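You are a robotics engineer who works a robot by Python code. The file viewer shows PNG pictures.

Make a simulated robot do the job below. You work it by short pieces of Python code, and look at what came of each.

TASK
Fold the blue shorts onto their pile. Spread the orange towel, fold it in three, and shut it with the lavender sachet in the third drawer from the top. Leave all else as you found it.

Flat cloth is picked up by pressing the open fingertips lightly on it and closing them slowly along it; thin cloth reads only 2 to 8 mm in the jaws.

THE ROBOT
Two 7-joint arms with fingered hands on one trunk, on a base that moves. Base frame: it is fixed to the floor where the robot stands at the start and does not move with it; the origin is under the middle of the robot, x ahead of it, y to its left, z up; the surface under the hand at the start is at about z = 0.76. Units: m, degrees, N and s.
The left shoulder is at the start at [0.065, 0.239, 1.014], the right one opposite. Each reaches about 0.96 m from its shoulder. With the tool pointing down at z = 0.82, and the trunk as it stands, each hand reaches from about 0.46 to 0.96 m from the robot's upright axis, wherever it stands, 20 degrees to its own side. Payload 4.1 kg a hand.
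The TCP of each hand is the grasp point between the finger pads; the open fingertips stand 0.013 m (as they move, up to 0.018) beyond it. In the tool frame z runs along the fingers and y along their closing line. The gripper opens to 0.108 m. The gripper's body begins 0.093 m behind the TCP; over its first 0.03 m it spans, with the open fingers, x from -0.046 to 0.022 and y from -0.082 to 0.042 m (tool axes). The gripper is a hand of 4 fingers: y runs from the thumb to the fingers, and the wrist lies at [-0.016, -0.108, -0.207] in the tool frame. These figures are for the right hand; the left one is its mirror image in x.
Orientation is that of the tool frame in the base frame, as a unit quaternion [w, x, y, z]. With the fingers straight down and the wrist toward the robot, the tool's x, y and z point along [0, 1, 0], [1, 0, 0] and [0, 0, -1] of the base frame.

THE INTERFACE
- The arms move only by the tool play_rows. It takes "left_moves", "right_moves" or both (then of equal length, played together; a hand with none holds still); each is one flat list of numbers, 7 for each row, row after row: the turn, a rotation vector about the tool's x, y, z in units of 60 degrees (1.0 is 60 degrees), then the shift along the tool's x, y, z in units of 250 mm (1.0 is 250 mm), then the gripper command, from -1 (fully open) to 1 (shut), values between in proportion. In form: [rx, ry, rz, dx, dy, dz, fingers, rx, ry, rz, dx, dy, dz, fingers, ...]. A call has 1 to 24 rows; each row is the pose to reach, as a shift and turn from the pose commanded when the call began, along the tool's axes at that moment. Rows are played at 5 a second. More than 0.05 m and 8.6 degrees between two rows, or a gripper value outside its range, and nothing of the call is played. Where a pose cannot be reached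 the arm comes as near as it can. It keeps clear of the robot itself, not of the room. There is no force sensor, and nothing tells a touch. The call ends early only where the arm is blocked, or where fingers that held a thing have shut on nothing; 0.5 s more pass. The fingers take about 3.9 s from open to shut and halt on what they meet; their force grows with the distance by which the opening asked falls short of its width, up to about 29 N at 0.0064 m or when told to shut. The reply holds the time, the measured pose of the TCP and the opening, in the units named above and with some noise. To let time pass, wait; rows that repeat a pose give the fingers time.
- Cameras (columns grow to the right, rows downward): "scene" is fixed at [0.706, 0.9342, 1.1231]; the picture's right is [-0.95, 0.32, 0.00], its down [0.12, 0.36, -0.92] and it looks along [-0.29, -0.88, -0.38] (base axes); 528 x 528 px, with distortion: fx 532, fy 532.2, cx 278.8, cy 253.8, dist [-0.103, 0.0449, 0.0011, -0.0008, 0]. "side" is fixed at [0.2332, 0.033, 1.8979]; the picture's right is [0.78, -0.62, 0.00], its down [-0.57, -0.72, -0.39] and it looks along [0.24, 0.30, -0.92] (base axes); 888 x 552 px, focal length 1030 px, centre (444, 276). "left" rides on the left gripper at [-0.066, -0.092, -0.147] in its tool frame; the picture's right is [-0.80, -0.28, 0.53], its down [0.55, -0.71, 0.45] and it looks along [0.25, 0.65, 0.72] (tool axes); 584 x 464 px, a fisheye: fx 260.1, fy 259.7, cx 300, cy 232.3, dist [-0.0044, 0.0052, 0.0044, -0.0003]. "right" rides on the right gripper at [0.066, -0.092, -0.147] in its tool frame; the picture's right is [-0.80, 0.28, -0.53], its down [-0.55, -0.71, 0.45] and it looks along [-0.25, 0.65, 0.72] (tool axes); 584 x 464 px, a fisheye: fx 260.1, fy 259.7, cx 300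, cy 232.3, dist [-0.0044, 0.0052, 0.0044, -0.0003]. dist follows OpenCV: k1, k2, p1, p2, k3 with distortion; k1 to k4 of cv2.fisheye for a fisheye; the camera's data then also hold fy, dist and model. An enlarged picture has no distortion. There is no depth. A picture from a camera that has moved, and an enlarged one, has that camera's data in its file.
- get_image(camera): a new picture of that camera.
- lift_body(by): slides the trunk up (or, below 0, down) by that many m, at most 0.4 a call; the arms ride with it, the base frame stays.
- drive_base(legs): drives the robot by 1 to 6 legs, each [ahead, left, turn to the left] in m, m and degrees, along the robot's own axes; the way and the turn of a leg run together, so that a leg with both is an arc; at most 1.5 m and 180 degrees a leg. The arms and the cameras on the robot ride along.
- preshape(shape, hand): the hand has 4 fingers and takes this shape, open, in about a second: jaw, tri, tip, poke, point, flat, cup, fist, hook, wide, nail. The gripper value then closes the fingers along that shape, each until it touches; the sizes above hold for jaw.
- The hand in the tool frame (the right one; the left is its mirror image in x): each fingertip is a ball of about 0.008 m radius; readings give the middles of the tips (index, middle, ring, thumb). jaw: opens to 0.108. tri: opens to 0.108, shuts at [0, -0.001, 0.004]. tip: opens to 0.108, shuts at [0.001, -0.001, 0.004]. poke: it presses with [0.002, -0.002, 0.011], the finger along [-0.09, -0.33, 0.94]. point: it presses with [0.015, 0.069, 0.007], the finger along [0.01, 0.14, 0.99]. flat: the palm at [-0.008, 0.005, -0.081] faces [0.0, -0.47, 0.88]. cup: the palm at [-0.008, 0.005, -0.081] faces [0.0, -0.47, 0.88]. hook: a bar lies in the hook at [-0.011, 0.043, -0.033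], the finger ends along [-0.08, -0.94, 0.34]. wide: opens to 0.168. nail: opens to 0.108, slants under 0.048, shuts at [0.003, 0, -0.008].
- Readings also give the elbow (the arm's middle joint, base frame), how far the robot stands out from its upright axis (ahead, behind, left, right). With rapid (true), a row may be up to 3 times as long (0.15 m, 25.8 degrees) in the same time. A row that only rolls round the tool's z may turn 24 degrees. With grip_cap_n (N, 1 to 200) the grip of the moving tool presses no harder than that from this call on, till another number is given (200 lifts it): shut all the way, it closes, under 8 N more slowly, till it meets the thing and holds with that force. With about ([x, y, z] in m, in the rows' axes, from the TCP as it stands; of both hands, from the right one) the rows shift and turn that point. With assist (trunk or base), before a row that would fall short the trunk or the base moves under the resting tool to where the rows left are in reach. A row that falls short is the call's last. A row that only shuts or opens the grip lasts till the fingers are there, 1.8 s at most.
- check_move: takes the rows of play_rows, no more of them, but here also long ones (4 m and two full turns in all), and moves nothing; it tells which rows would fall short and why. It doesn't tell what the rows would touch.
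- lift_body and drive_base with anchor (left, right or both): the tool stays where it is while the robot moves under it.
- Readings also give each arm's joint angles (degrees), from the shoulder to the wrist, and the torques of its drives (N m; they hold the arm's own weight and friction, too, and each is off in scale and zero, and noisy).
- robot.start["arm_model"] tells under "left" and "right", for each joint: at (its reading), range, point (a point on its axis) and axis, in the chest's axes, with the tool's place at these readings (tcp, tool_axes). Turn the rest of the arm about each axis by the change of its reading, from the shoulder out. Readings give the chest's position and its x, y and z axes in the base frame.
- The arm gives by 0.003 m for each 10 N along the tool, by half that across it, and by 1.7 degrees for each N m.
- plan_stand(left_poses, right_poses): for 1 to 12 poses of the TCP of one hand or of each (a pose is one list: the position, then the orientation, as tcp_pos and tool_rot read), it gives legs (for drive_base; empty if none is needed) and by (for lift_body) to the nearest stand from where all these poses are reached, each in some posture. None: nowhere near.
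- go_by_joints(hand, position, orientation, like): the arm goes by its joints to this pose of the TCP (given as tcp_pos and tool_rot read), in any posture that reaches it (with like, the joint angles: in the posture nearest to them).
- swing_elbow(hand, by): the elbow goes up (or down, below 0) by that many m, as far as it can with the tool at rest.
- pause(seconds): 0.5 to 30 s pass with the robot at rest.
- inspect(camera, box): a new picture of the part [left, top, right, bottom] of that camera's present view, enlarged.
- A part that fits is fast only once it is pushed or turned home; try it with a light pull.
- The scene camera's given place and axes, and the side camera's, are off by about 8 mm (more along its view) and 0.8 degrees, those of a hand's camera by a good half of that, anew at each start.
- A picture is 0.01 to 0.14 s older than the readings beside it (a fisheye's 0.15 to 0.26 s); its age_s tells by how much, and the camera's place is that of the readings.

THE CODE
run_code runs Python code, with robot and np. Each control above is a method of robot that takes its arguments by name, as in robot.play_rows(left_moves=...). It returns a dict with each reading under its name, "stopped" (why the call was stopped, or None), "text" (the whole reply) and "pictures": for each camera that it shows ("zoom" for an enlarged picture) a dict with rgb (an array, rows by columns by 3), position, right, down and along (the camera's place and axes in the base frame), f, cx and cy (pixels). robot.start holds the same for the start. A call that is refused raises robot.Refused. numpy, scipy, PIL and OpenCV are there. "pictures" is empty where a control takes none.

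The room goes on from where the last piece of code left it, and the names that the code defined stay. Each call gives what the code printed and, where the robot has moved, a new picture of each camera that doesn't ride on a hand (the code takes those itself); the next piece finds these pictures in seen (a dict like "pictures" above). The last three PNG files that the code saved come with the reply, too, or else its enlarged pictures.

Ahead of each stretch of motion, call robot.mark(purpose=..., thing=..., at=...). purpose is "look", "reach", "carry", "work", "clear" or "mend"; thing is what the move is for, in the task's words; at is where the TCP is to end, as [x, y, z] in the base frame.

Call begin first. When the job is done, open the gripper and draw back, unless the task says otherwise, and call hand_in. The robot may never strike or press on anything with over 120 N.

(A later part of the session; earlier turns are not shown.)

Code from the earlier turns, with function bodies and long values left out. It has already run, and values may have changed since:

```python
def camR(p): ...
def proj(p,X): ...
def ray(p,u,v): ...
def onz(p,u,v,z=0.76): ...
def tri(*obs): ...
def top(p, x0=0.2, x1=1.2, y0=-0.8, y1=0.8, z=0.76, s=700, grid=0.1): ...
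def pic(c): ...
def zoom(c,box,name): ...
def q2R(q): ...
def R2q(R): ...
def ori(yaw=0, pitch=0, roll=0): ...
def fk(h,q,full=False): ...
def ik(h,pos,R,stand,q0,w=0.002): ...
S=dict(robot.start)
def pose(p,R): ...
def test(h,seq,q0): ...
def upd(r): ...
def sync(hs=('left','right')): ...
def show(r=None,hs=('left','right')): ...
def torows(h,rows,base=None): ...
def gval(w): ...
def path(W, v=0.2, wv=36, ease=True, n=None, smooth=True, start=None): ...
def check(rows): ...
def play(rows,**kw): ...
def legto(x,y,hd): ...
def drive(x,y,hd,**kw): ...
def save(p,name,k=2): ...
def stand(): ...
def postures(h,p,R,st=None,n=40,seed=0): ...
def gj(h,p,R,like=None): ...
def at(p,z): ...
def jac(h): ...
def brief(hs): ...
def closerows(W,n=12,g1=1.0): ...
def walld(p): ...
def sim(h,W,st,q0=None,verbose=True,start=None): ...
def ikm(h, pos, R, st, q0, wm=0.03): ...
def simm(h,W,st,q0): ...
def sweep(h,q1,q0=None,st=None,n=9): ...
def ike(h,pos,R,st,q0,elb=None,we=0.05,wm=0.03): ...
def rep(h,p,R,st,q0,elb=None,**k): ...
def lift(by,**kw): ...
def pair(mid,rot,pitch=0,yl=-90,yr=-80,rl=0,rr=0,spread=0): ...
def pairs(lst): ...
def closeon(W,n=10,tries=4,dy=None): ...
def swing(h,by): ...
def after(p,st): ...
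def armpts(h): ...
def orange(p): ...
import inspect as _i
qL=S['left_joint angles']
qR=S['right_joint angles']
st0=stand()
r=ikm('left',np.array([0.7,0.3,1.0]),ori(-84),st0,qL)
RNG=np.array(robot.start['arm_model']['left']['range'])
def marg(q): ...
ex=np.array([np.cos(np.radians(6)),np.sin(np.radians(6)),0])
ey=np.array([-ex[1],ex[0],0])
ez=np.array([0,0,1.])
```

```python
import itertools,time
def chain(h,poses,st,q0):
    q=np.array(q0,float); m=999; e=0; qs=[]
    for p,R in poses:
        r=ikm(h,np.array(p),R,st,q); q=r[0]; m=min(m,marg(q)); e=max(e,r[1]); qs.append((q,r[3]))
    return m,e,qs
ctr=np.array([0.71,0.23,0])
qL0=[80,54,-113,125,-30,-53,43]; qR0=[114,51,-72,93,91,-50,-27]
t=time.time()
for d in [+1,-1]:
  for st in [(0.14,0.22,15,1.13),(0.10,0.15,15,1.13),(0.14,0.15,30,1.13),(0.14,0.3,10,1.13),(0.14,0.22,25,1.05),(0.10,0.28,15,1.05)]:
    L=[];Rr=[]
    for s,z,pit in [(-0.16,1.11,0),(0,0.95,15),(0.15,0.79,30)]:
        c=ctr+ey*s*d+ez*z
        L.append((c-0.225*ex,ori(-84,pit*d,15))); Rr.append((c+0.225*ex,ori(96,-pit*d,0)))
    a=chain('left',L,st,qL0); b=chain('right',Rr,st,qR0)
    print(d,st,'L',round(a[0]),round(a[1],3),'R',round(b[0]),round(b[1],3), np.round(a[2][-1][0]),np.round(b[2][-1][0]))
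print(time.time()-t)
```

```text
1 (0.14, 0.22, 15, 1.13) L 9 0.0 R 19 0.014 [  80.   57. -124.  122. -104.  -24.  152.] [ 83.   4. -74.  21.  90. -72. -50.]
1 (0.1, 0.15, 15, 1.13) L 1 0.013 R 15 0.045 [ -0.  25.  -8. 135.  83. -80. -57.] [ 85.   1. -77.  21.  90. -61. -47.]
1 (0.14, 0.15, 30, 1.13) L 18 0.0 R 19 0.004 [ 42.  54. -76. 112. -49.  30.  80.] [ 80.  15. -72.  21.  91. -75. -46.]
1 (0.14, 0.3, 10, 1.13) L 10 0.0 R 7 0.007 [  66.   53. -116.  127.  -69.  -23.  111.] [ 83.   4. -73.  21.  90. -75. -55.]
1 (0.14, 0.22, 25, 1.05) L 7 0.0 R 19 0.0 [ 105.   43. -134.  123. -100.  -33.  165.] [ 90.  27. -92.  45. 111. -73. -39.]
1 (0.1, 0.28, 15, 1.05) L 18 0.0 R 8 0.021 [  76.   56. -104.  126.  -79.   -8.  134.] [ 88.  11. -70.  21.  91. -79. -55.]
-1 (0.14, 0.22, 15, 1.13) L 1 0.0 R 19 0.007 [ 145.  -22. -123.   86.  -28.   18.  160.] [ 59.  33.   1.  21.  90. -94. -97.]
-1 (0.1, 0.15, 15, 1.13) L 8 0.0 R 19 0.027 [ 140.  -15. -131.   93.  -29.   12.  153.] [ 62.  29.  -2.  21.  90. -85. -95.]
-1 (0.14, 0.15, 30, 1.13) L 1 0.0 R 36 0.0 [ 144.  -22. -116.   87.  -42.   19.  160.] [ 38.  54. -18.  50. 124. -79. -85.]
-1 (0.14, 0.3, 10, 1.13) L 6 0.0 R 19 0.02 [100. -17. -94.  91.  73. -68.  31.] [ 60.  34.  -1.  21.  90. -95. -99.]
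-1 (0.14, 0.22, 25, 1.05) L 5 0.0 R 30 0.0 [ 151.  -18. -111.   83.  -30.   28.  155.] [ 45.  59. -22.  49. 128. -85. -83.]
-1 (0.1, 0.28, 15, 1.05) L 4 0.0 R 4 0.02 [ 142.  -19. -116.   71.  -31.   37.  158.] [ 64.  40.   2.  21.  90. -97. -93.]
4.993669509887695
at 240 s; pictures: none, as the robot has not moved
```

```python
def uv(az): 
    u=np.array([np.cos(np.radians(az)),np.sin(np.radians(az)),0]); return u,np.array([-u[1],u[0],0])
ctr=np.array([0.72,0.19,0])
t=time.time()
for az in [-4,-12]:
  u,v=uv(az)
  for st in [(0.13,0.22,15,1.13),(0.13,0.22,22,1.10),(0.13,0.28,12,1.10),(0.13,0.28,20,1.10),(0.10,0.25,20,1.05),(0.13,0.18,22,1.13)]:
    L=[];Rr=[]
    for s,z,pit in [(-0.16,1.11,0),(0,0.95,15),(0.15,0.79,28)]:
        c=ctr+v*s+ez*z
        L.append((c-0.225*u,ori(az-90,pit,10))); Rr.append((c+0.225*u,ori(az+90,-pit,-10)))
    a=chain('left',L,st,qL0); b=chain('right',Rr,st,qR0)
    print(az,st,'L',round(a[0]),round(a[1],3),'R',round(b[0]),round(b[1],3), np.round(a[2][0][0]),np.round(a[2][-1][0]),np.round(b[2][-1][0]))
print(time.time()-t)
```

```text
-4 (0.13, 0.22, 15, 1.13) L 2 0.0 R 19 0.001 [111.  16. -63. 119.  89. -57.  23.] [ 11.  27. -23. 131.  85. -79. -52.] [ 82.  10. -76.  21.  90. -67. -51.]
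-4 (0.13, 0.22, 22, 1.1) L 26 0.0 R 36 0.0 [142.  18. -96.  97. -20.  29. 136.] [ 52.  50. -78. 109. -49.  34.  90.] [ 82.  33. -88.  54.  96. -63. -33.]
-4 (0.13, 0.28, 12, 1.1) L 20 0.0 R 31 0.0 [118.  13. -64. 110.  93. -54.  22.] [ 49.  54. -79. 117. -60.  23. 102.] [ 85.  21. -87.  42.  99. -65. -44.]
-4 (0.13, 0.28, 20, 1.1) L 24 0.0 R 32 0.0 [125.   8. -65. 104. 100. -48.  15.] [ 59.  46. -89. 112. -47.  21.  91.] [ 82.  39. -89.  61.  96. -61. -34.]
-4 (0.1, 0.25, 20, 1.05) L 13 0.0 R 26 0.0 [122.  10. -58. 100. 105. -58.   7.] [ 28.  24. -30. 129.  86. -76. -40.] [ 87.  29. -88.  40. 103. -68. -45.]
-4 (0.13, 0.18, 22, 1.13) L 25 0.0 R 36 0.0 [ 139.   22. -100.  105.  -20.   24.  132.] [ 47.  52. -77. 105. -46.  39.  81.] [ 80.  22. -84.  38.  94. -64. -39.]
-12 (0.13, 0.22, 15, 1.13) L 24 0.0 R 19 0.003 [ 137.   27. -101.  109.  -22.   25.  130.] [ 45.  55. -72. 102. -45.  46.  78.] [ 81.  13. -77.  21.  90. -66. -45.]
-12 (0.13, 0.22, 22, 1.1) L 29 0.0 R 40 0.0 [137.  23. -94. 102. -21.  32. 128.] [ 54.  48. -77. 100. -42.  48.  80.] [ 81.  35. -88.  51.  96. -63. -29.]
-12 (0.13, 0.28, 12, 1.1) L 24 0.0 R 34 0.0 [141.  22. -99. 100. -20.  28. 135.] [ 48.  54. -75. 109. -48.  37.  87.] [ 83.  21. -84.  36.  96. -66. -42.]
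-12 (0.13, 0.28, 20, 1.1) L 30 0.0 R 38 0.0 [139.  16. -93.  95. -20.  32. 132.] [ 56.  45. -81. 103. -44.  39.  84.] [ 80.  40. -88.  58.  95. -62. -30.]
-12 (0.1, 0.25, 20, 1.05) L 33 0.0 R 32 0.0 [137.  20. -91.  90. -21.  41. 130.] [ 61.  48. -78. 101. -39.  45.  85.] [ 85.  29. -84.  34.  99. -70. -42.]
-12 (0.13, 0.18, 22, 1.13) L 28 0.0 R 33 0.0 [134.  26. -97. 109. -22.  28. 125.] [ 51.  50. -77.  95. -40.  53.  73.] [ 80.  24. -84.  35.  94. -64. -35.]
5.586179494857788
at 240 s; pictures: none, as the robot has not moved
```

```python
stL=(0.13,0.27,20,1.247)
rep('left',np.array([0.78,0.33,1.17]),ori(25),stL,qL); rep('right',np.array([0.69,0.08,1.36]),ori(-20,-5,0),stL,qR)
robot.mark(purpose='carry',thing='orange towel',at=[0.69,0.08,1.36])
drive(0.13,0.27,20,anchor='both'); show()
```

```text
l [0.78 0.33 1.17] q [120.  18. -97.  91.  82. -73. 105.] marg 41 err 0.0 elb [0.47 0.57 1.45] wr [0.67 0.3  1.37] wall 1.04 0.75
  r [0.69 0.08 1.36] q [ 147.   98. -108.  130.  101. -101.   91.] marg 14 err 0.0 elb [ 0.45 -0.2   1.47] wr [0.6  0.09 1.57] wall 0.28 0.56
t 246.0 stopped None base [0.1249, 0.2675, 19.8] chest [0.1334, 0.2673, 1.2474]
  left [0.7786 0.3335 1.1708] cmd [0.7786 0.3335 1.1708] dang 0.0 w 0.0 q [117.1, 21.4, -93.3, 94.5, 78.7, -76.0, 105.7] elb [0.474, 0.581, 1.437]
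    tips [[-0.0115, 0.0115, 0.0067], [0.0103, 0.0078, 0.003], [0.0269, 0.0014, 0.001], [-0.0035, 0.0004, 0.0017]] tq [19.2, 15.58, 8.19, -2.76, -1.86, -0.22, 0.3]
  right [0.6888 0.0837 1.3599] cmd [0.6888 0.0837 1.3599] dang 0.0 w 0.0 q [112.4, 94.9, -65.3, 129.4, 102.1, -111.0, 95.8] elb [0.497, -0.2, 1.432]
    tips [[0.0102, 0.0074, 0.0052], [-0.0141, 0.0012, 0.0027], [-0.0278, -0.0028, -0.0011], [0.0018, -0.0031, 0.0032]] tq [9.64, -2.25, 7.59, -3.39, -1.56, 0.2, 0.17]
at 246 s; pictures: scene, side
```

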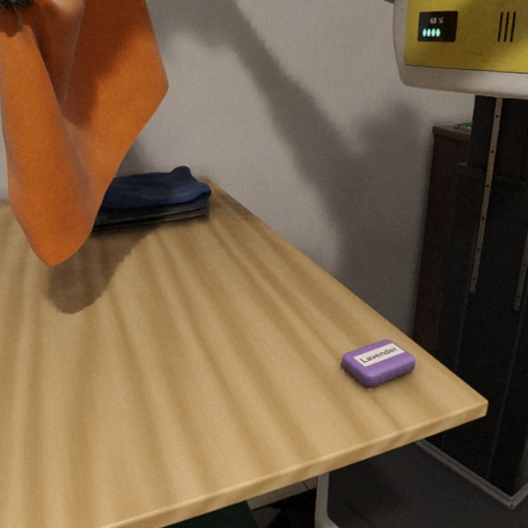

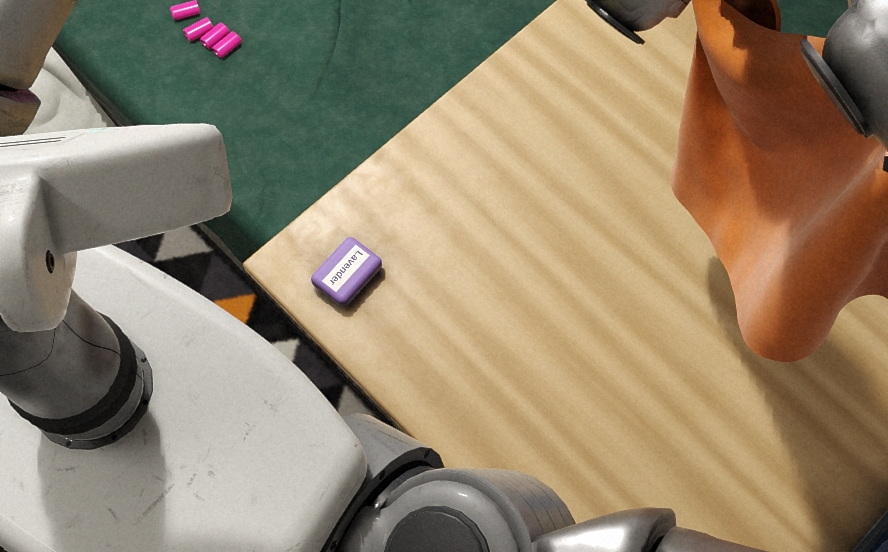

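```python
g46=gval(0.046)
W={'left':[((0.775,0.33,1.17),ori(20),g46),((0.72,0.41,1.19),ori(-10,0,15),g46),((0.64,0.38,1.12),ori(-55,0,45),g46),((0.60,0.30,1.06),ori(-95,0,70),g46)],
   'right':[((0.72,0.10,1.42),ori(-10,0,-10),1),((0.80,0.13,1.45),ori(25,0,-25),1),((0.87,0.17,1.45),ori(55,0,-38),1),((0.93,0.20,1.45),ori(82,0,-50),1)]}
st=stand()
for h in W:
    q=S[h+'_joint angles']
    for p,R,g in W[h]: q=rep(h,np.array(p),R,st,q)
rows=path(W); print(len(rows['left'])); 
print([round(r[2],2) for r in rows['left']])
c=check(rows)
```

```text
l [0.78 0.33 1.17] q [119.  20. -97.  93.  80. -71. 102.] marg 43 err 0.0 elb [0.47 0.58 1.45] wr [0.66 0.31 1.37] wall 1.05 0.76
  l [0.72 0.41 1.19] q [118.  36. -96. 112.  73. -66.  74.] marg 32 err 0.0 elb [0.43 0.67 1.46] wr [0.6  0.39 1.39] wall 1.15 0.85
  l [0.64 0.38 1.12] q [ 129.   31. -125.  135.   20.  -54.   80.] marg 9 err 0.0 elb [0.41 0.63 1.51] wr [0.46 0.39 1.27] wall 1.11 0.86
  l [0.6  0.3  1.06] q [  97.   31. -120.  131.  -31.  -57.   50.] marg 13 err 0.0 elb [0.47 0.71 1.32] wr [0.42 0.42 1.14] wall 1.18 0.9
  r [0.72 0.1  1.42] q [ 150.   87. -111.  119.   98. -100.   75.] marg 15 err 0.0 elb [ 0.46 -0.15  1.52] wr [0.61 0.14 1.62] wall 0.33 0.6
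  r [0.8  0.13 1.45] q [ 138.   82. -102.  108.   91.  -87.   34.] marg 28 err 0.0 elb [ 0.49 -0.12  1.52] wr [0.67 0.15 1.64] wall 0.35 0.6
  r [0.87 0.17 1.45] q [125.  81. -92. 103.  86. -71.   3.] marg 41 err 0.0 elb [ 0.53 -0.11  1.49] wr [0.71 0.15 1.62] wall 0.35 0.59
  r [0.93 0.2  1.45] q [114.  81. -84.  97.  92. -52. -31.] marg 47 err 0.0 elb [ 0.55 -0.12  1.46] wr [0.77 0.11 1.59] wall 0.35 0.55
24
[0.87, 0.58, 0.19, 0.15, 0.15, 0.15, 0.15, 0.15, 0.15, 0.15, 0.15, 0.15, 0.15, 0.15, 0.15, 0.15, 0.15, 0.15, 0.15, 0.15, 0.15, 0.15, 0.15, 0.15]
24 rows: every row is in reach
left fingertips at the last pose, as now bent (base frame): [[0.601, 0.288, 1.048], [0.607, 0.292, 1.068], [0.61, 0.298, 1.085], [0.6, 0.299, 1.057]]
right fingertips at the last pose, as now bent (base frame): [[0.929, 0.207, 1.44], [0.942, 0.2, 1.46], [0.947, 0.195, 1.473], [0.931, 0.196, 1.447]]
at 249 s; pictures: scene, side
```

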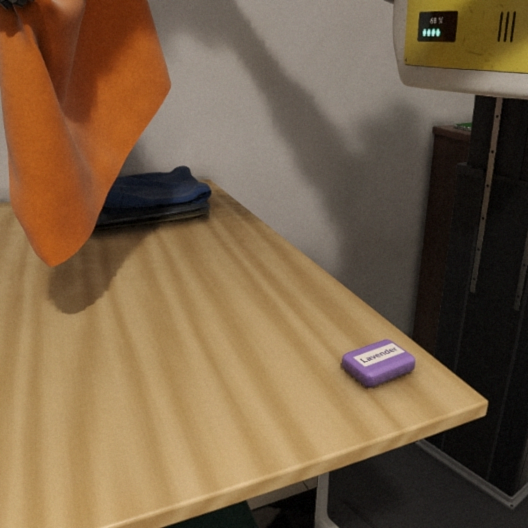

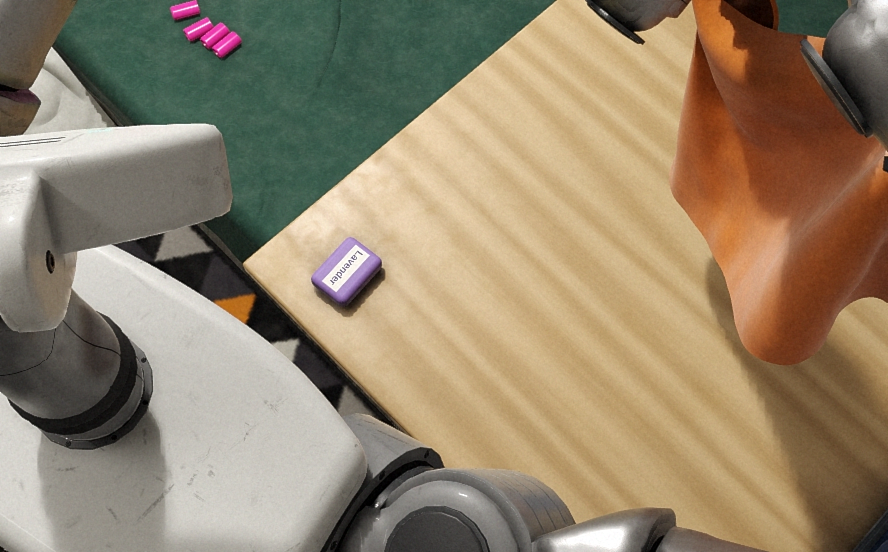

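```python
r1=path({h:W[h][:1] for h in W},n=6)
r2=path({h:W[h][1:] for h in W},start={h:W[h][0] for h in W})
print(len(r1['left']),len(r2['left']))
rows={h:r1[h]+r2[h] for h in W}
robot.mark(purpose='reach',thing='corner of the orange towel',at=[0.60,0.30,1.06])
play(rows); show()
PB={c:pic(c) for c in ['left','right']}
save(PB['left'],'a.png'); save(PB['right'],'b.png')
```

```text
6 22
t 257.3 stopped None base [0.1249, 0.2675, 19.8] chest [0.1335, 0.2684, 1.2479]
  left [0.6004 0.3005 1.06  ] cmd [0.6  0.3  1.06] dang 0.18 w 0.0444 q [94.7, 33.3, -118.7, 132.3, -31.8, -56.9, 47.4] elb [0.463, 0.713, 1.304]
    tips [[-0.0083, 0.0308, 0.0046], [0.0097, 0.031, 0.0038], [0.0273, 0.0306, 0.0], [0.0028, -0.031, 0.0027]] tq [16.62, 8.37, 7.68, 2.7, -0.87, -0.83, 0.32]
  right [0.9305 0.1995 1.4512] cmd [0.93 0.2  1.45] dang 0.36 w 0.0 q [111.7, 80.4, -77.3, 98.1, 88.9, -56.2, -28.8] elb [0.563, -0.126, 1.445]
    tips [[0.0099, 0.0083, 0.0049], [-0.0141, 0.0012, 0.0027], [-0.0278, -0.0028, -0.0011], [0.0024, -0.0019, 0.0023]] tq [17.01, -0.52, 10.09, -1.6, -1.49, 1.22, 0.21]
at 257 s; pictures: scene, side, a.png, b.png
```

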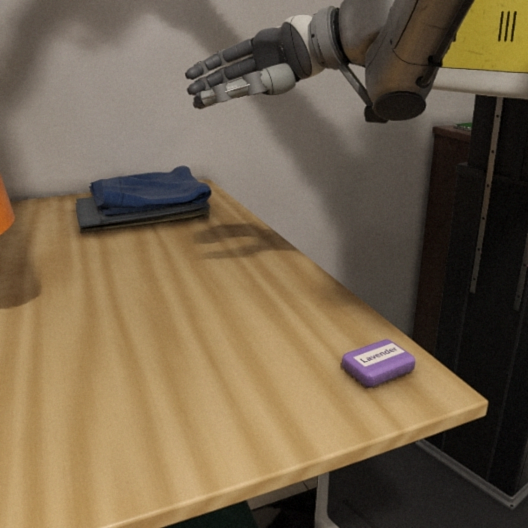

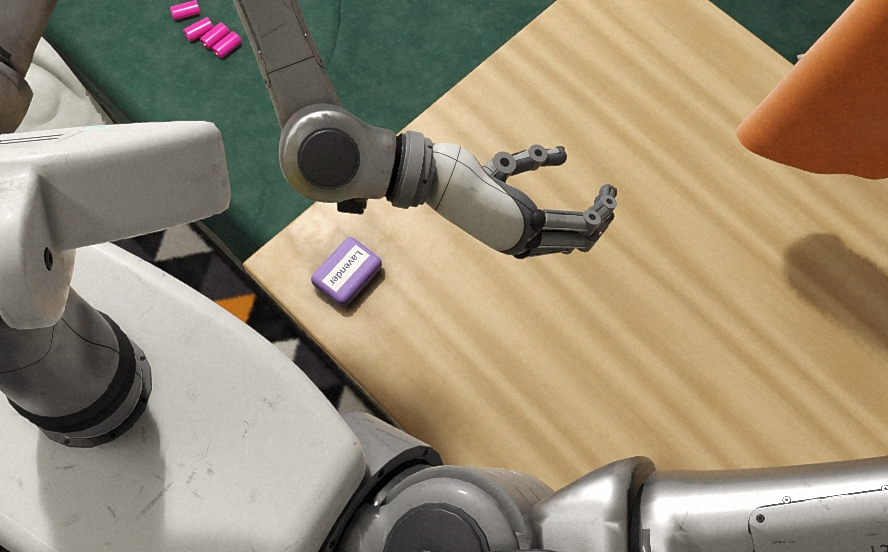

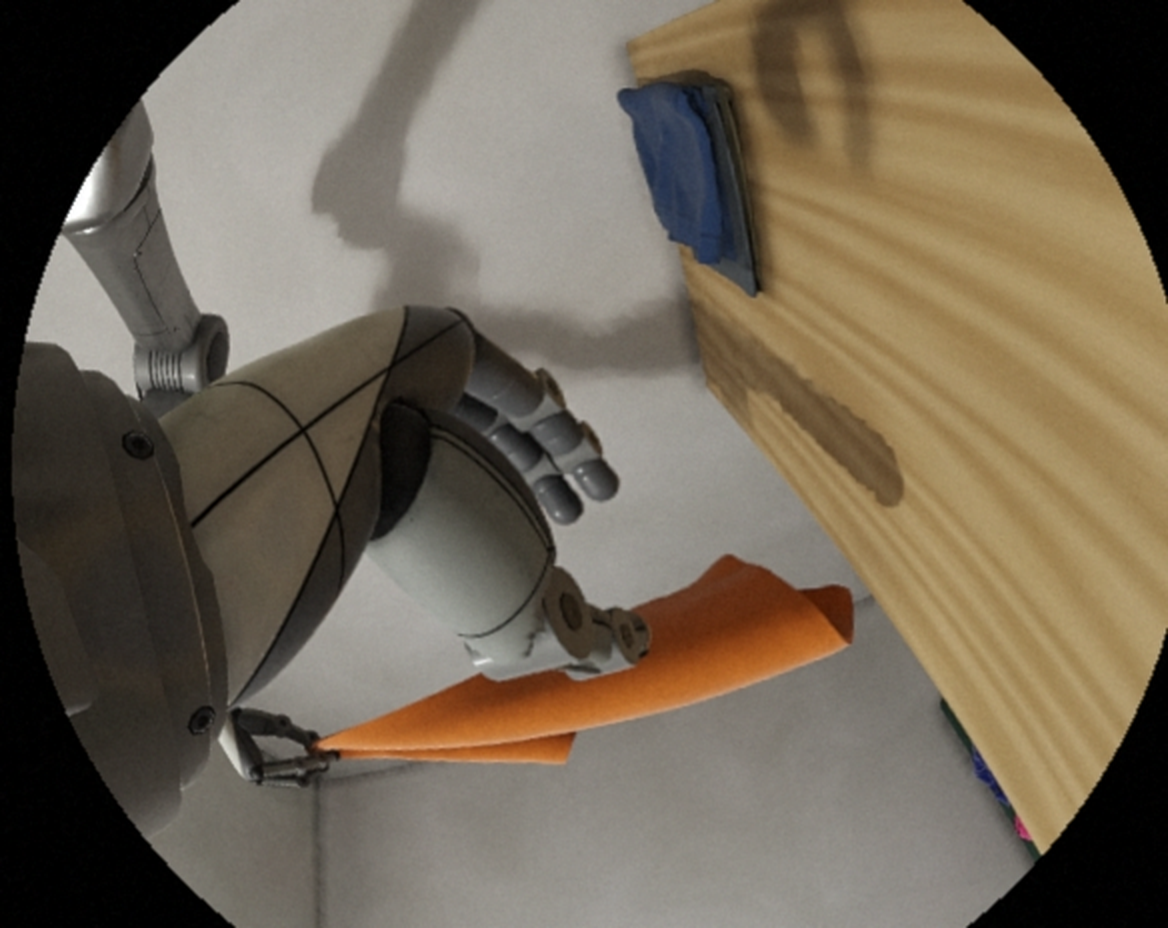

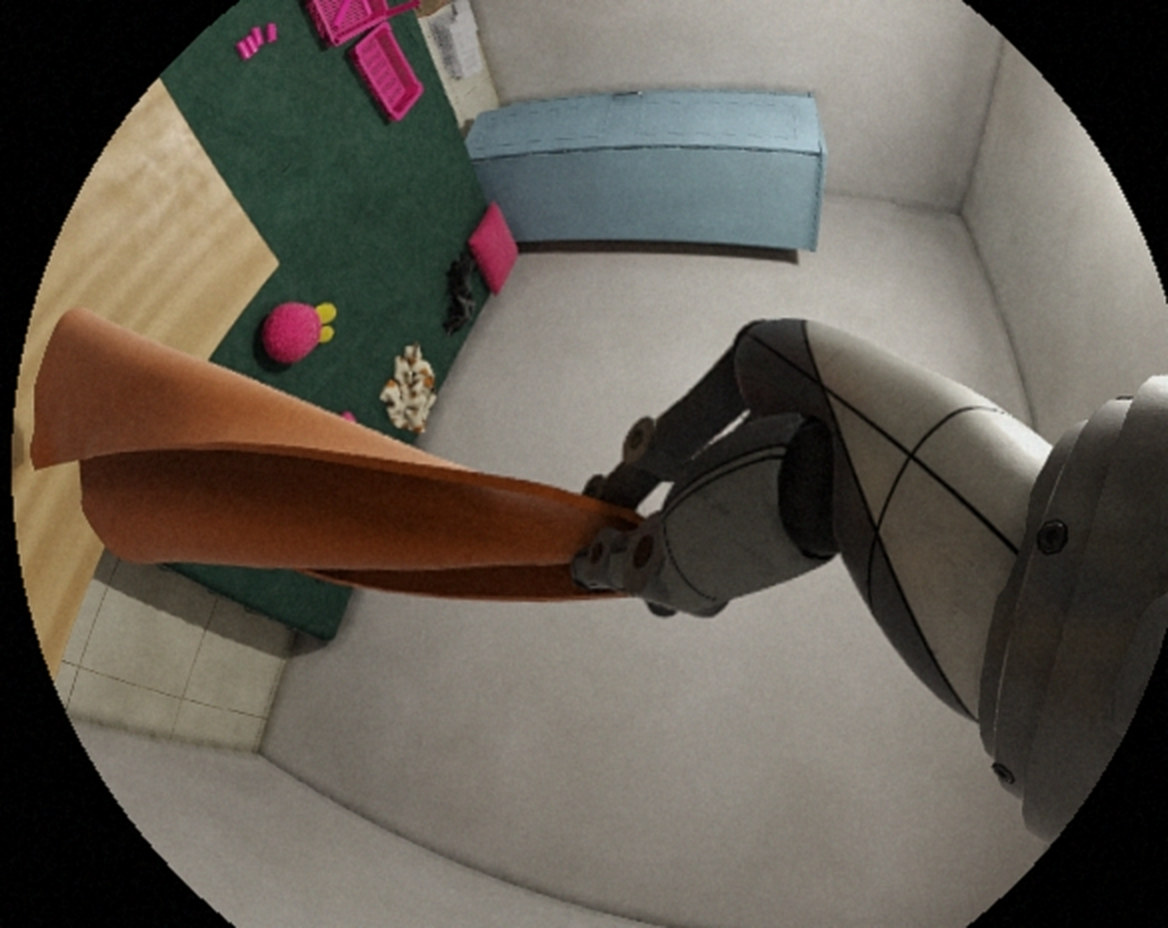

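```python
ZL=zoom('left',[280,230,460,410],'a.png'); ZR=zoom('right',[0,130,200,330],'b.png'); ZS=zoom('side',[688,0,888,250],'c.png')
print(ZL['rgb'].shape,ZR['rgb'].shape,ZS['rgb'].shape)
```

```text
(584, 584, 3) (584, 584, 3) (552, 888, 3)
at 261 s; pictures: a.png, b.png, c.png
```

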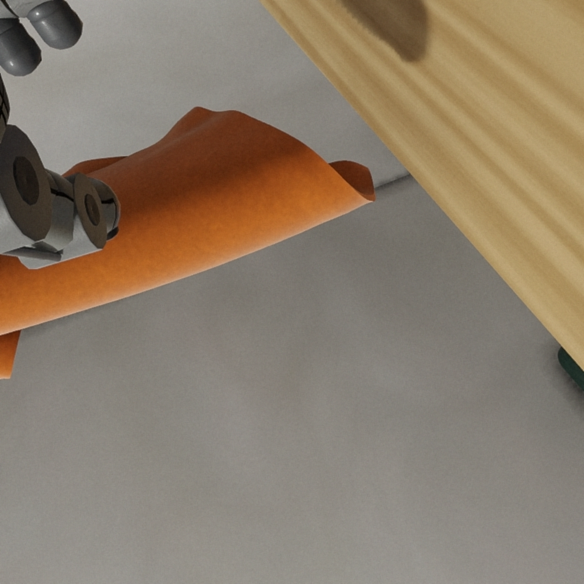

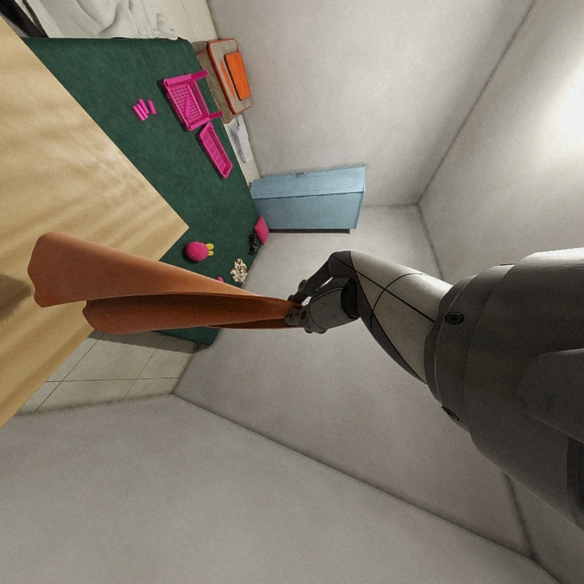

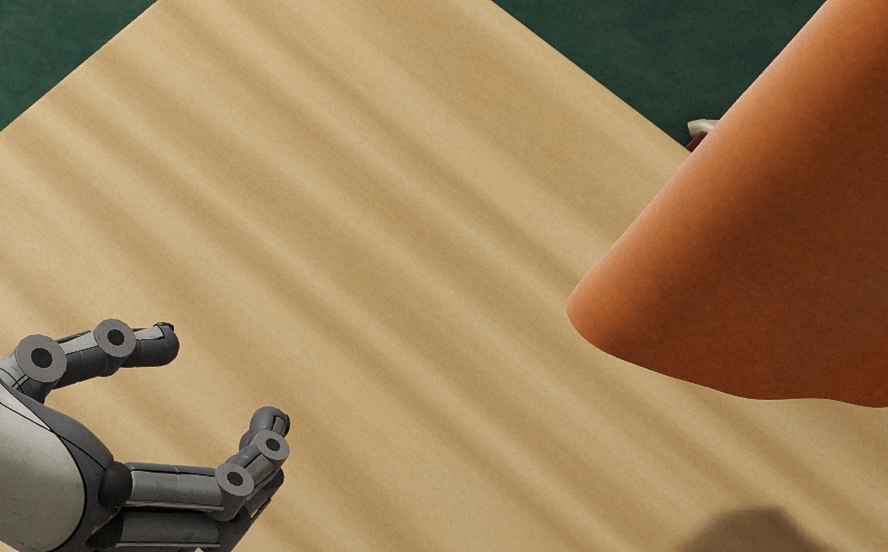

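```python
PB={c:pic(c) for c in ['left','right','side']}
def crop(p,box,name,k=6):
    from PIL import Image
    im=Image.fromarray(p['rgb']).crop(box); im=im.resize((im.width*k,im.height*k),Image.BICUBIC); im.save(name)
crop(PB['right'],(0,140,200,320),'a.png',5); crop(PB['left'],(250,250,450,400),'b.png',5)
print(tri((ZL,197,107),(ZR,41,307)))
print(tri((ZL,375,201),(ZR,47,233)))
```

```text
(array([0.91946635, 0.11996495, 0.96178223]), [0.004150958445787794, 0.004150958445787778])
(array([0.85014928, 0.2608485 , 0.89917572]), [0.008871772810592236, 0.008871772810592439])
at 263 s; pictures: a.png, b.png
```

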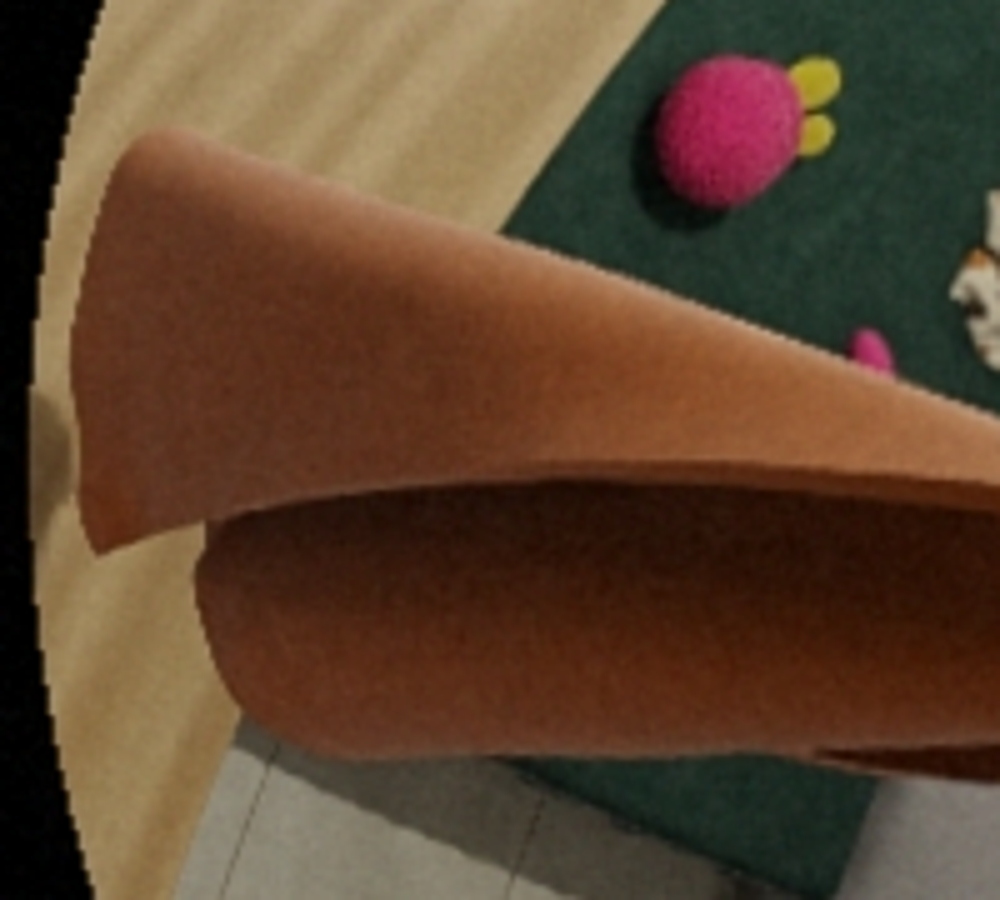

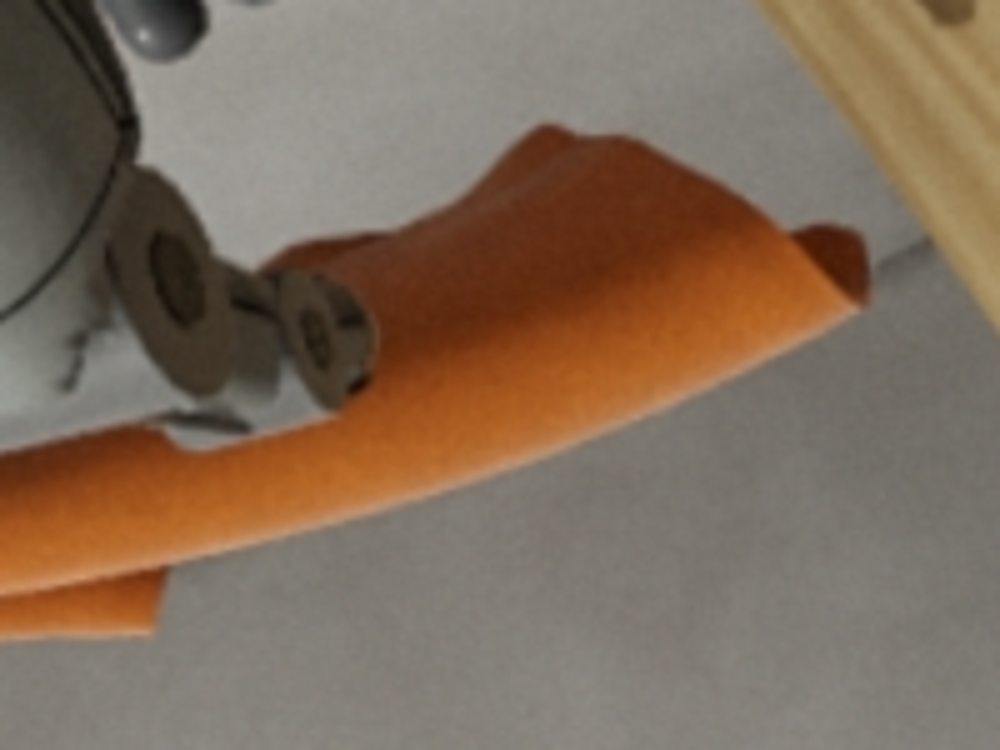

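```python
W={'left':[((0.61,0.23,0.99),ori(-57,0,75),g46)],'right':[((0.81,0.31,1.45),ori(14,0,-40),1)]}
st=stand()
for h in W:
    q=S[h+'_joint angles']
    for p,R,g in W[h]: q=rep(h,np.array(p),R,st,q)
rows=path(W,wv=28); print(len(rows['left']))
c=check(rows)
if 'short' not in c['text']:
    robot.mark(purpose='reach',thing='corner of the orange towel',at=[0.61,0.23,0.99])
    play(rows); show()
```

```text
l [0.61 0.23 0.99] q [ 39.  -4. -88. 105. -39. -89.  -4.] marg 19 err 0.0 elb [0.36 0.53 0.94] wr [0.38 0.21 1.06] wall 1.01 0.7
  r [0.81 0.31 1.45] q [ 142.   47. -116.   90.   93.  -91.   48.] marg 24 err 0.0 elb [0.51 0.1  1.59] wr [0.67 0.4  1.61] wall 0.57 0.85
15
15 rows: every row is in reach
left fingertips at the last pose, as now bent (base frame): [[0.63, 0.206, 0.98], [0.633, 0.208, 0.998], [0.633, 0.208, 1.016], [0.597, 0.258, 0.992]]
right fingertips at the last pose, as now bent (base frame): [[0.817, 0.316, 1.44], [0.815, 0.298, 1.457], [0.813, 0.289, 1.469], [0.808, 0.309, 1.447]]
t 266.7 stopped None base [0.1249, 0.2675, 19.8] chest [0.1333, 0.2686, 1.2476]
  left [0.6105 0.2304 0.9906] cmd [0.61 0.23 0.99] dang 0.42 w 0.0444 q [81.7, -2.4, -111.5, 113.9, -6.0, -107.7, 40.6] elb [0.504, 0.515, 1.156]
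    tips [[-0.0083, 0.0308, 0.0046], [0.0097, 0.031, 0.0038], [0.0273, 0.0306, 0.0], [0.0028, -0.031, 0.0027]] tq [14.8, 5.19, 8.46, 2.9, -1.78, -0.66, 0.43]
  right [0.8102 0.3094 1.4511] cmd [0.81 0.31 1.45] dang 0.34 w 0.0 q [131.2, 48.6, -95.5, 90.0, 82.6, -105.4, 47.8] elb [0.566, 0.079, 1.542]
    tips [[0.0096, 0.0073, 0.0045], [-0.0128, 0.0028, 0.0034], [-0.0282, -0.001, 0.0004], [0.0024, -0.0019, 0.0023]] tq [18.78, 3.42, 7.93, -4.47, -1.67, -0.17, 0.2]
at 267 s; pictures: scene, side
```

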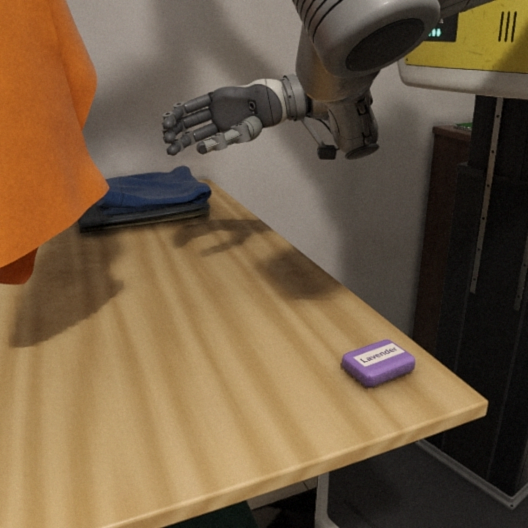

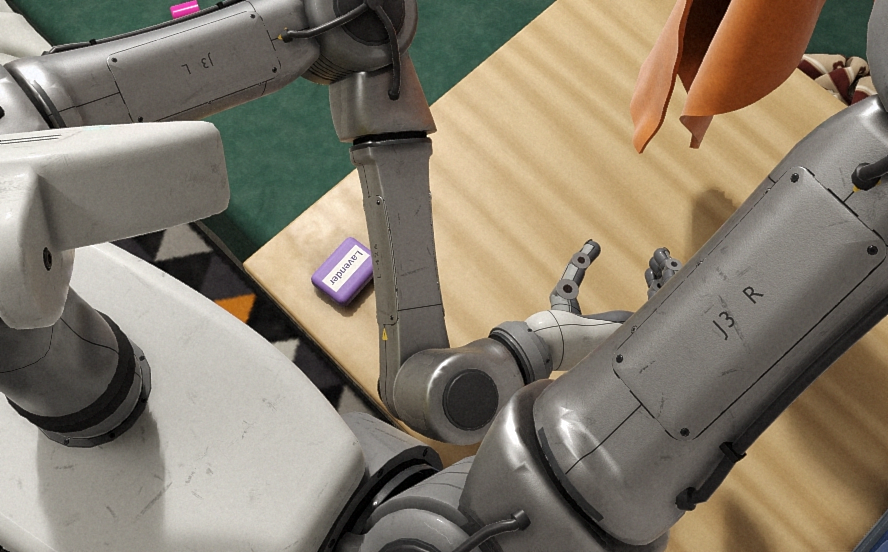

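```python
ZS=zoom('side',[560,20,760,220],'a.png'); ZC=zoom('scene',[0,80,200,280],'b.png')
PB={c:pic(c) for c in ['left','right','side','scene']}
save(PB['left'],'c.png')
```

```text
at 271 s; pictures: a.png, b.png, c.png
```

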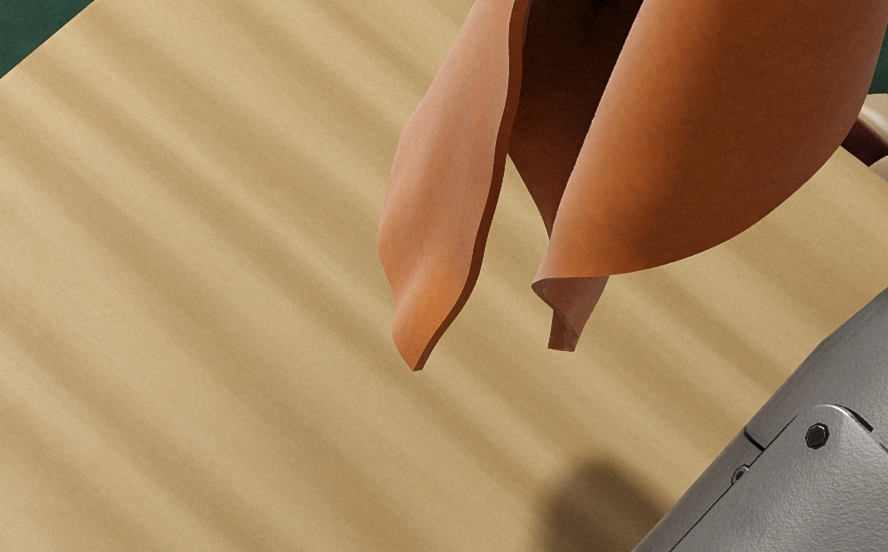

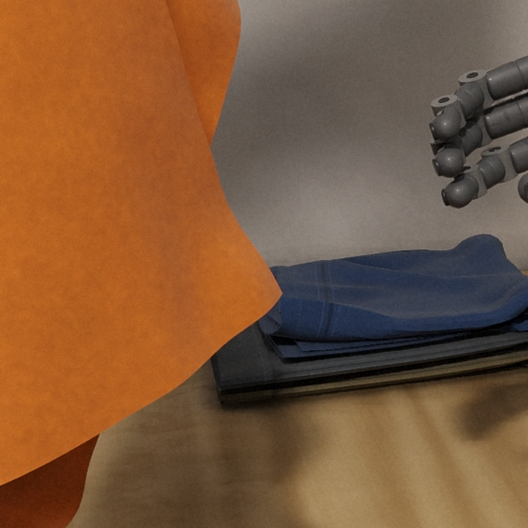

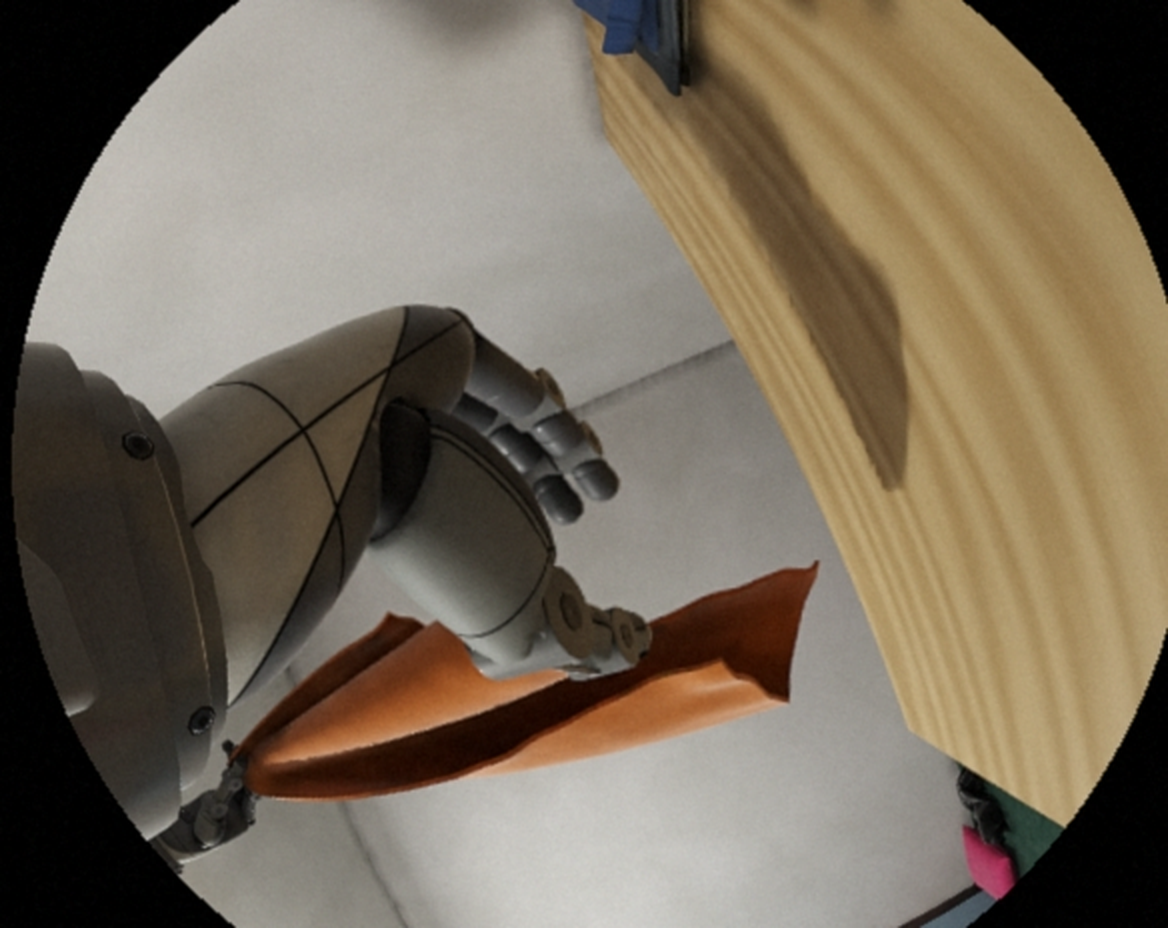

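```python
Lp=PB['left']
print('C1',tri((ZS,418,371),(ZC,282,293),(Lp,723/2,659/2)))
print(tri((ZS,418,371),(ZC,282,293)),tri((ZC,282,293),(Lp,723/2,659/2)),tri((ZS,418,371),(Lp,723/2,659/2)))
def curve(pa,A,pb,B):
    B=np.array(B,float); Bs=np.concatenate([np.linspace(B[i],B[i+1],12) for i in range(len(B)-1)])
    out=[]
    for a in A:
        best=min((tri((pa,a[0],a[1]),(pb,b[0],b[1])) for b in Bs),key=lambda r:r[1][0])
        print(a,np.round(best[0],3),round(best[1][0],4)); out.append(best[0])
    return out
print('long edge')
curve(ZC,[(258,250),(228,200),(210,150),(190,80),(168,0)],ZS,[(418,371),(440,330),(470,290),(487,230),(505,150),(517,60),(522,0)])
print('short edge')
curve(ZC,[(250,325),(212,358),(180,388),(100,433)],ZS,[(418,371),(393,335),(398,300),(380,260),(378,235),(400,135),(420,100)])
```

```text
C1 (array([0.71748022, 0.31300671, 0.96415173]), [0.008207636066783262, 0.007727046574695829, 0.0013459205576791338])
(array([0.71721594, 0.31314896, 0.96534841]), [0.007919721996951073, 0.007919721996950888]) (array([0.71025598, 0.31085827, 0.96201184]), [0.000931071658655134, 0.0009310716586549302]) (array([0.72738696, 0.31503872, 0.96257147]), [0.0008788296268851248, 0.0008788296268849152])
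long edge
(258, 250) [0.718 0.309 0.981] 0.0
(228, 200) [0.727 0.31  1.004] 0.0003
(210, 150) [0.732 0.309 1.026] 0.0003
(190, 80) [0.735 0.312 1.055] 0.0004
(168, 0) [0.739 0.319 1.088] 0.0001
short edge
(250, 325) [0.729 0.317 0.951] 0.004
(212, 358) [0.742 0.338 0.942] 0.0002
(180, 388) [0.756 0.349 0.933] 0.0001
(100, 433) [0.785 0.387 0.93 ] 0.0001
at 271 s; pictures: none, as the robot has not moved
```

```python
print('other edge')
curve(Lp,[(435/2,623/2),(650/2,606/2),(700/2,598/2),(760/2,577/2),(818/2,562/2)],ZS,[(533,285),(550,305),(575,335),(580,335),(605,280)])
G1=np.array([0.739,0.326,0.978]); RG=ori(-48,0,77)
zt=RG.apply([0,0,1]); print(zt)
W={'left':[(G1-0.07*zt,RG,g46),(G1-0.03*zt,RG,g46)]}
q=S['left_joint angles']
for p,R,g in W['left']+[(G1,RG,0)]: q=rep('left',np.array(p),R,stand(),q,elb=S['left_elbow'])
W={'left':[(G1-0.06*zt,RG,g46),(G1,RG,g46)]}
rows=path(W,v=0.12); print(len(rows['left'])); c=check(rows)
```

```text
other edge
(217.5, 311.5) [0.701 0.238 1.107] 0.0099
(325.0, 303.0) [0.768 0.277 0.993] 0.0024
(350.0, 299.0) [0.788 0.288 0.96 ] 0.0008
(380.0, 288.5) [0.816 0.299 0.911] 0.0024
(409.0, 281.0) [0.849 0.315 0.856] 0.0014
[ 0.72409807  0.65198083 -0.22495105]
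  l [0.69 0.28 0.99] q [ 114.  -10. -128.  108.   26.  -94.   76.] marg 13 err 0.0 elb [0.49 0.43 1.33] wr [0.47 0.23 1.05] wall 0.9 0.7
  l [0.72 0.31 0.98] q [ 110.   -6. -131.  105.   21.  -90.   75.] marg 16 err 0.0 elb [0.5  0.45 1.32] wr [0.49 0.25 1.04] wall 0.92 0.72
  l [0.74 0.33 0.98] q [ 107.   -3. -132.  102.   17.  -88.   73.] marg 15 err 0.0 elb [0.51 0.48 1.31] wr [0.52 0.27 1.04] wall 0.95 0.74
9
9 rows: every row is in reach
left fingertips at the last pose, as now bent (base frame): [[0.763, 0.305, 0.968], [0.765, 0.307, 0.986], [0.765, 0.307, 1.005], [0.722, 0.352, 0.98]]
at 272 s; pictures: scene, side
```

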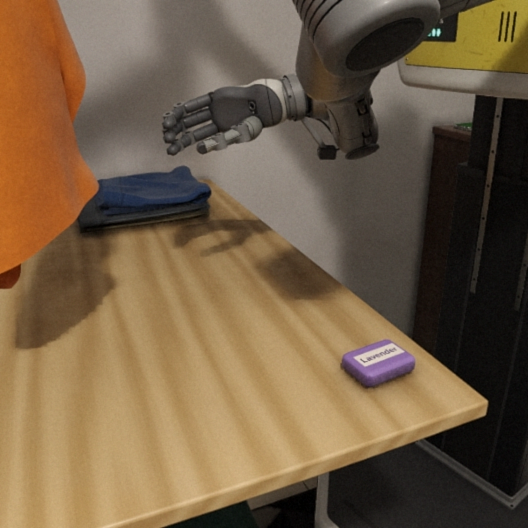

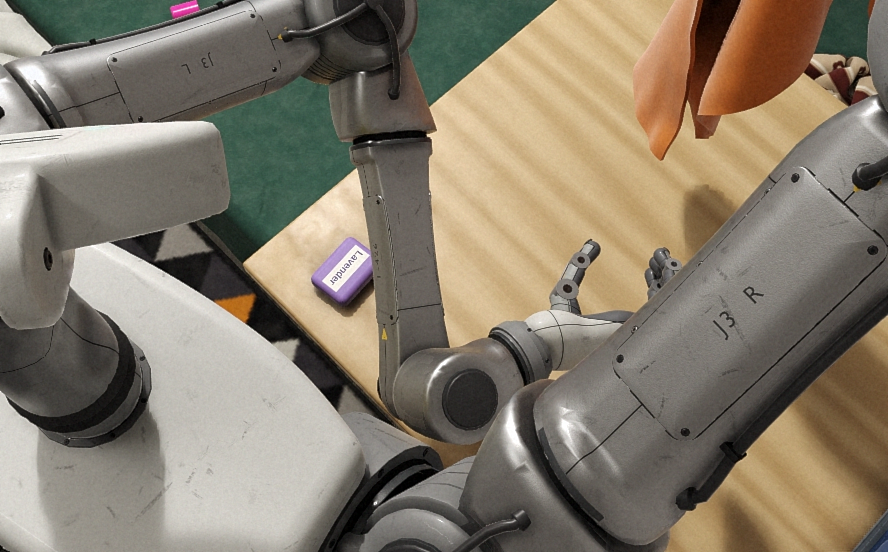

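```python
def orange(rgb):
    r,g,b=[rgb[...,i].astype(float) for i in range(3)]
    return (r>60)&(g<0.66*r)&(b<0.5*r)
def tipside(p):
    m=orange(p['rgb'])[100:200,600:682]; ys,xs=np.nonzero(m); y=ys.max(); return 600+xs[ys>=y-1].mean(),100+y
def tipscene(p):
    m=orange(p['rgb'])[160:230,40:150]; ys,xs=np.nonzero(m); x=xs.max(); return 40+x,160+ys[xs>=x-1].mean()
for i in range(8):
    a=pic('side'); b=pic('scene'); u=tipside(a); v=tipscene(b)
    print(round(S['time'],1),np.round(u),np.round(v),np.round(tri((a,*u),(b,*v))[0],3))
```

```text
266.7 [660. 159.] [ 97. 188.] [0.724 0.303 0.965]
266.7 [660. 160.] [ 96. 188.] [0.724 0.302 0.965]
266.7 [660. 159.] [ 97. 188.] [0.724 0.303 0.965]
266.7 [660. 159.] [ 97. 187.] [0.724 0.303 0.965]
266.7 [660. 159.] [ 97. 188.] [0.724 0.303 0.965]
266.7 [660. 159.] [ 97. 188.] [0.724 0.303 0.965]
266.7 [660. 159.] [ 97. 188.] [0.724 0.303 0.965]
266.7 [660. 159.] [ 97. 188.] [0.724 0.303 0.965]
at 272 s; pictures: none, as the robot has not moved
```

```python
G1=np.array([0.744,0.320,0.979]); g38=gval(0.038)
W={'left':[(G1-0.06*zt,RG,g38),(G1,RG,g38)]}
rows=path(W,v=0.12)
robot.mark(purpose='reach',thing='corner of the orange towel',at=list(G1))
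play(rows); brief(['left'])
ZS=zoom('side',[580,60,760,240],'a.png'); ZC=zoom('scene',[20,90,200,270],'b.png'); ZL=zoom('left',[240,190,400,350],'c.png')
```

```text
l cmd [0.744 0.32  0.979] d [0.6 0.7 0.3] ang [-0.2 -0.  -0.1] w 0.0386 tipz [4.5, 4.5, 0.5, 3.3] tipy [25.9, 26.9, 27.2, -26.1] tq [18.71, 6.05, 8.55, 1.17, -1.41, -0.98, 0.32]
at 275 s; pictures: scene, side, a.png, b.png, c.png
```

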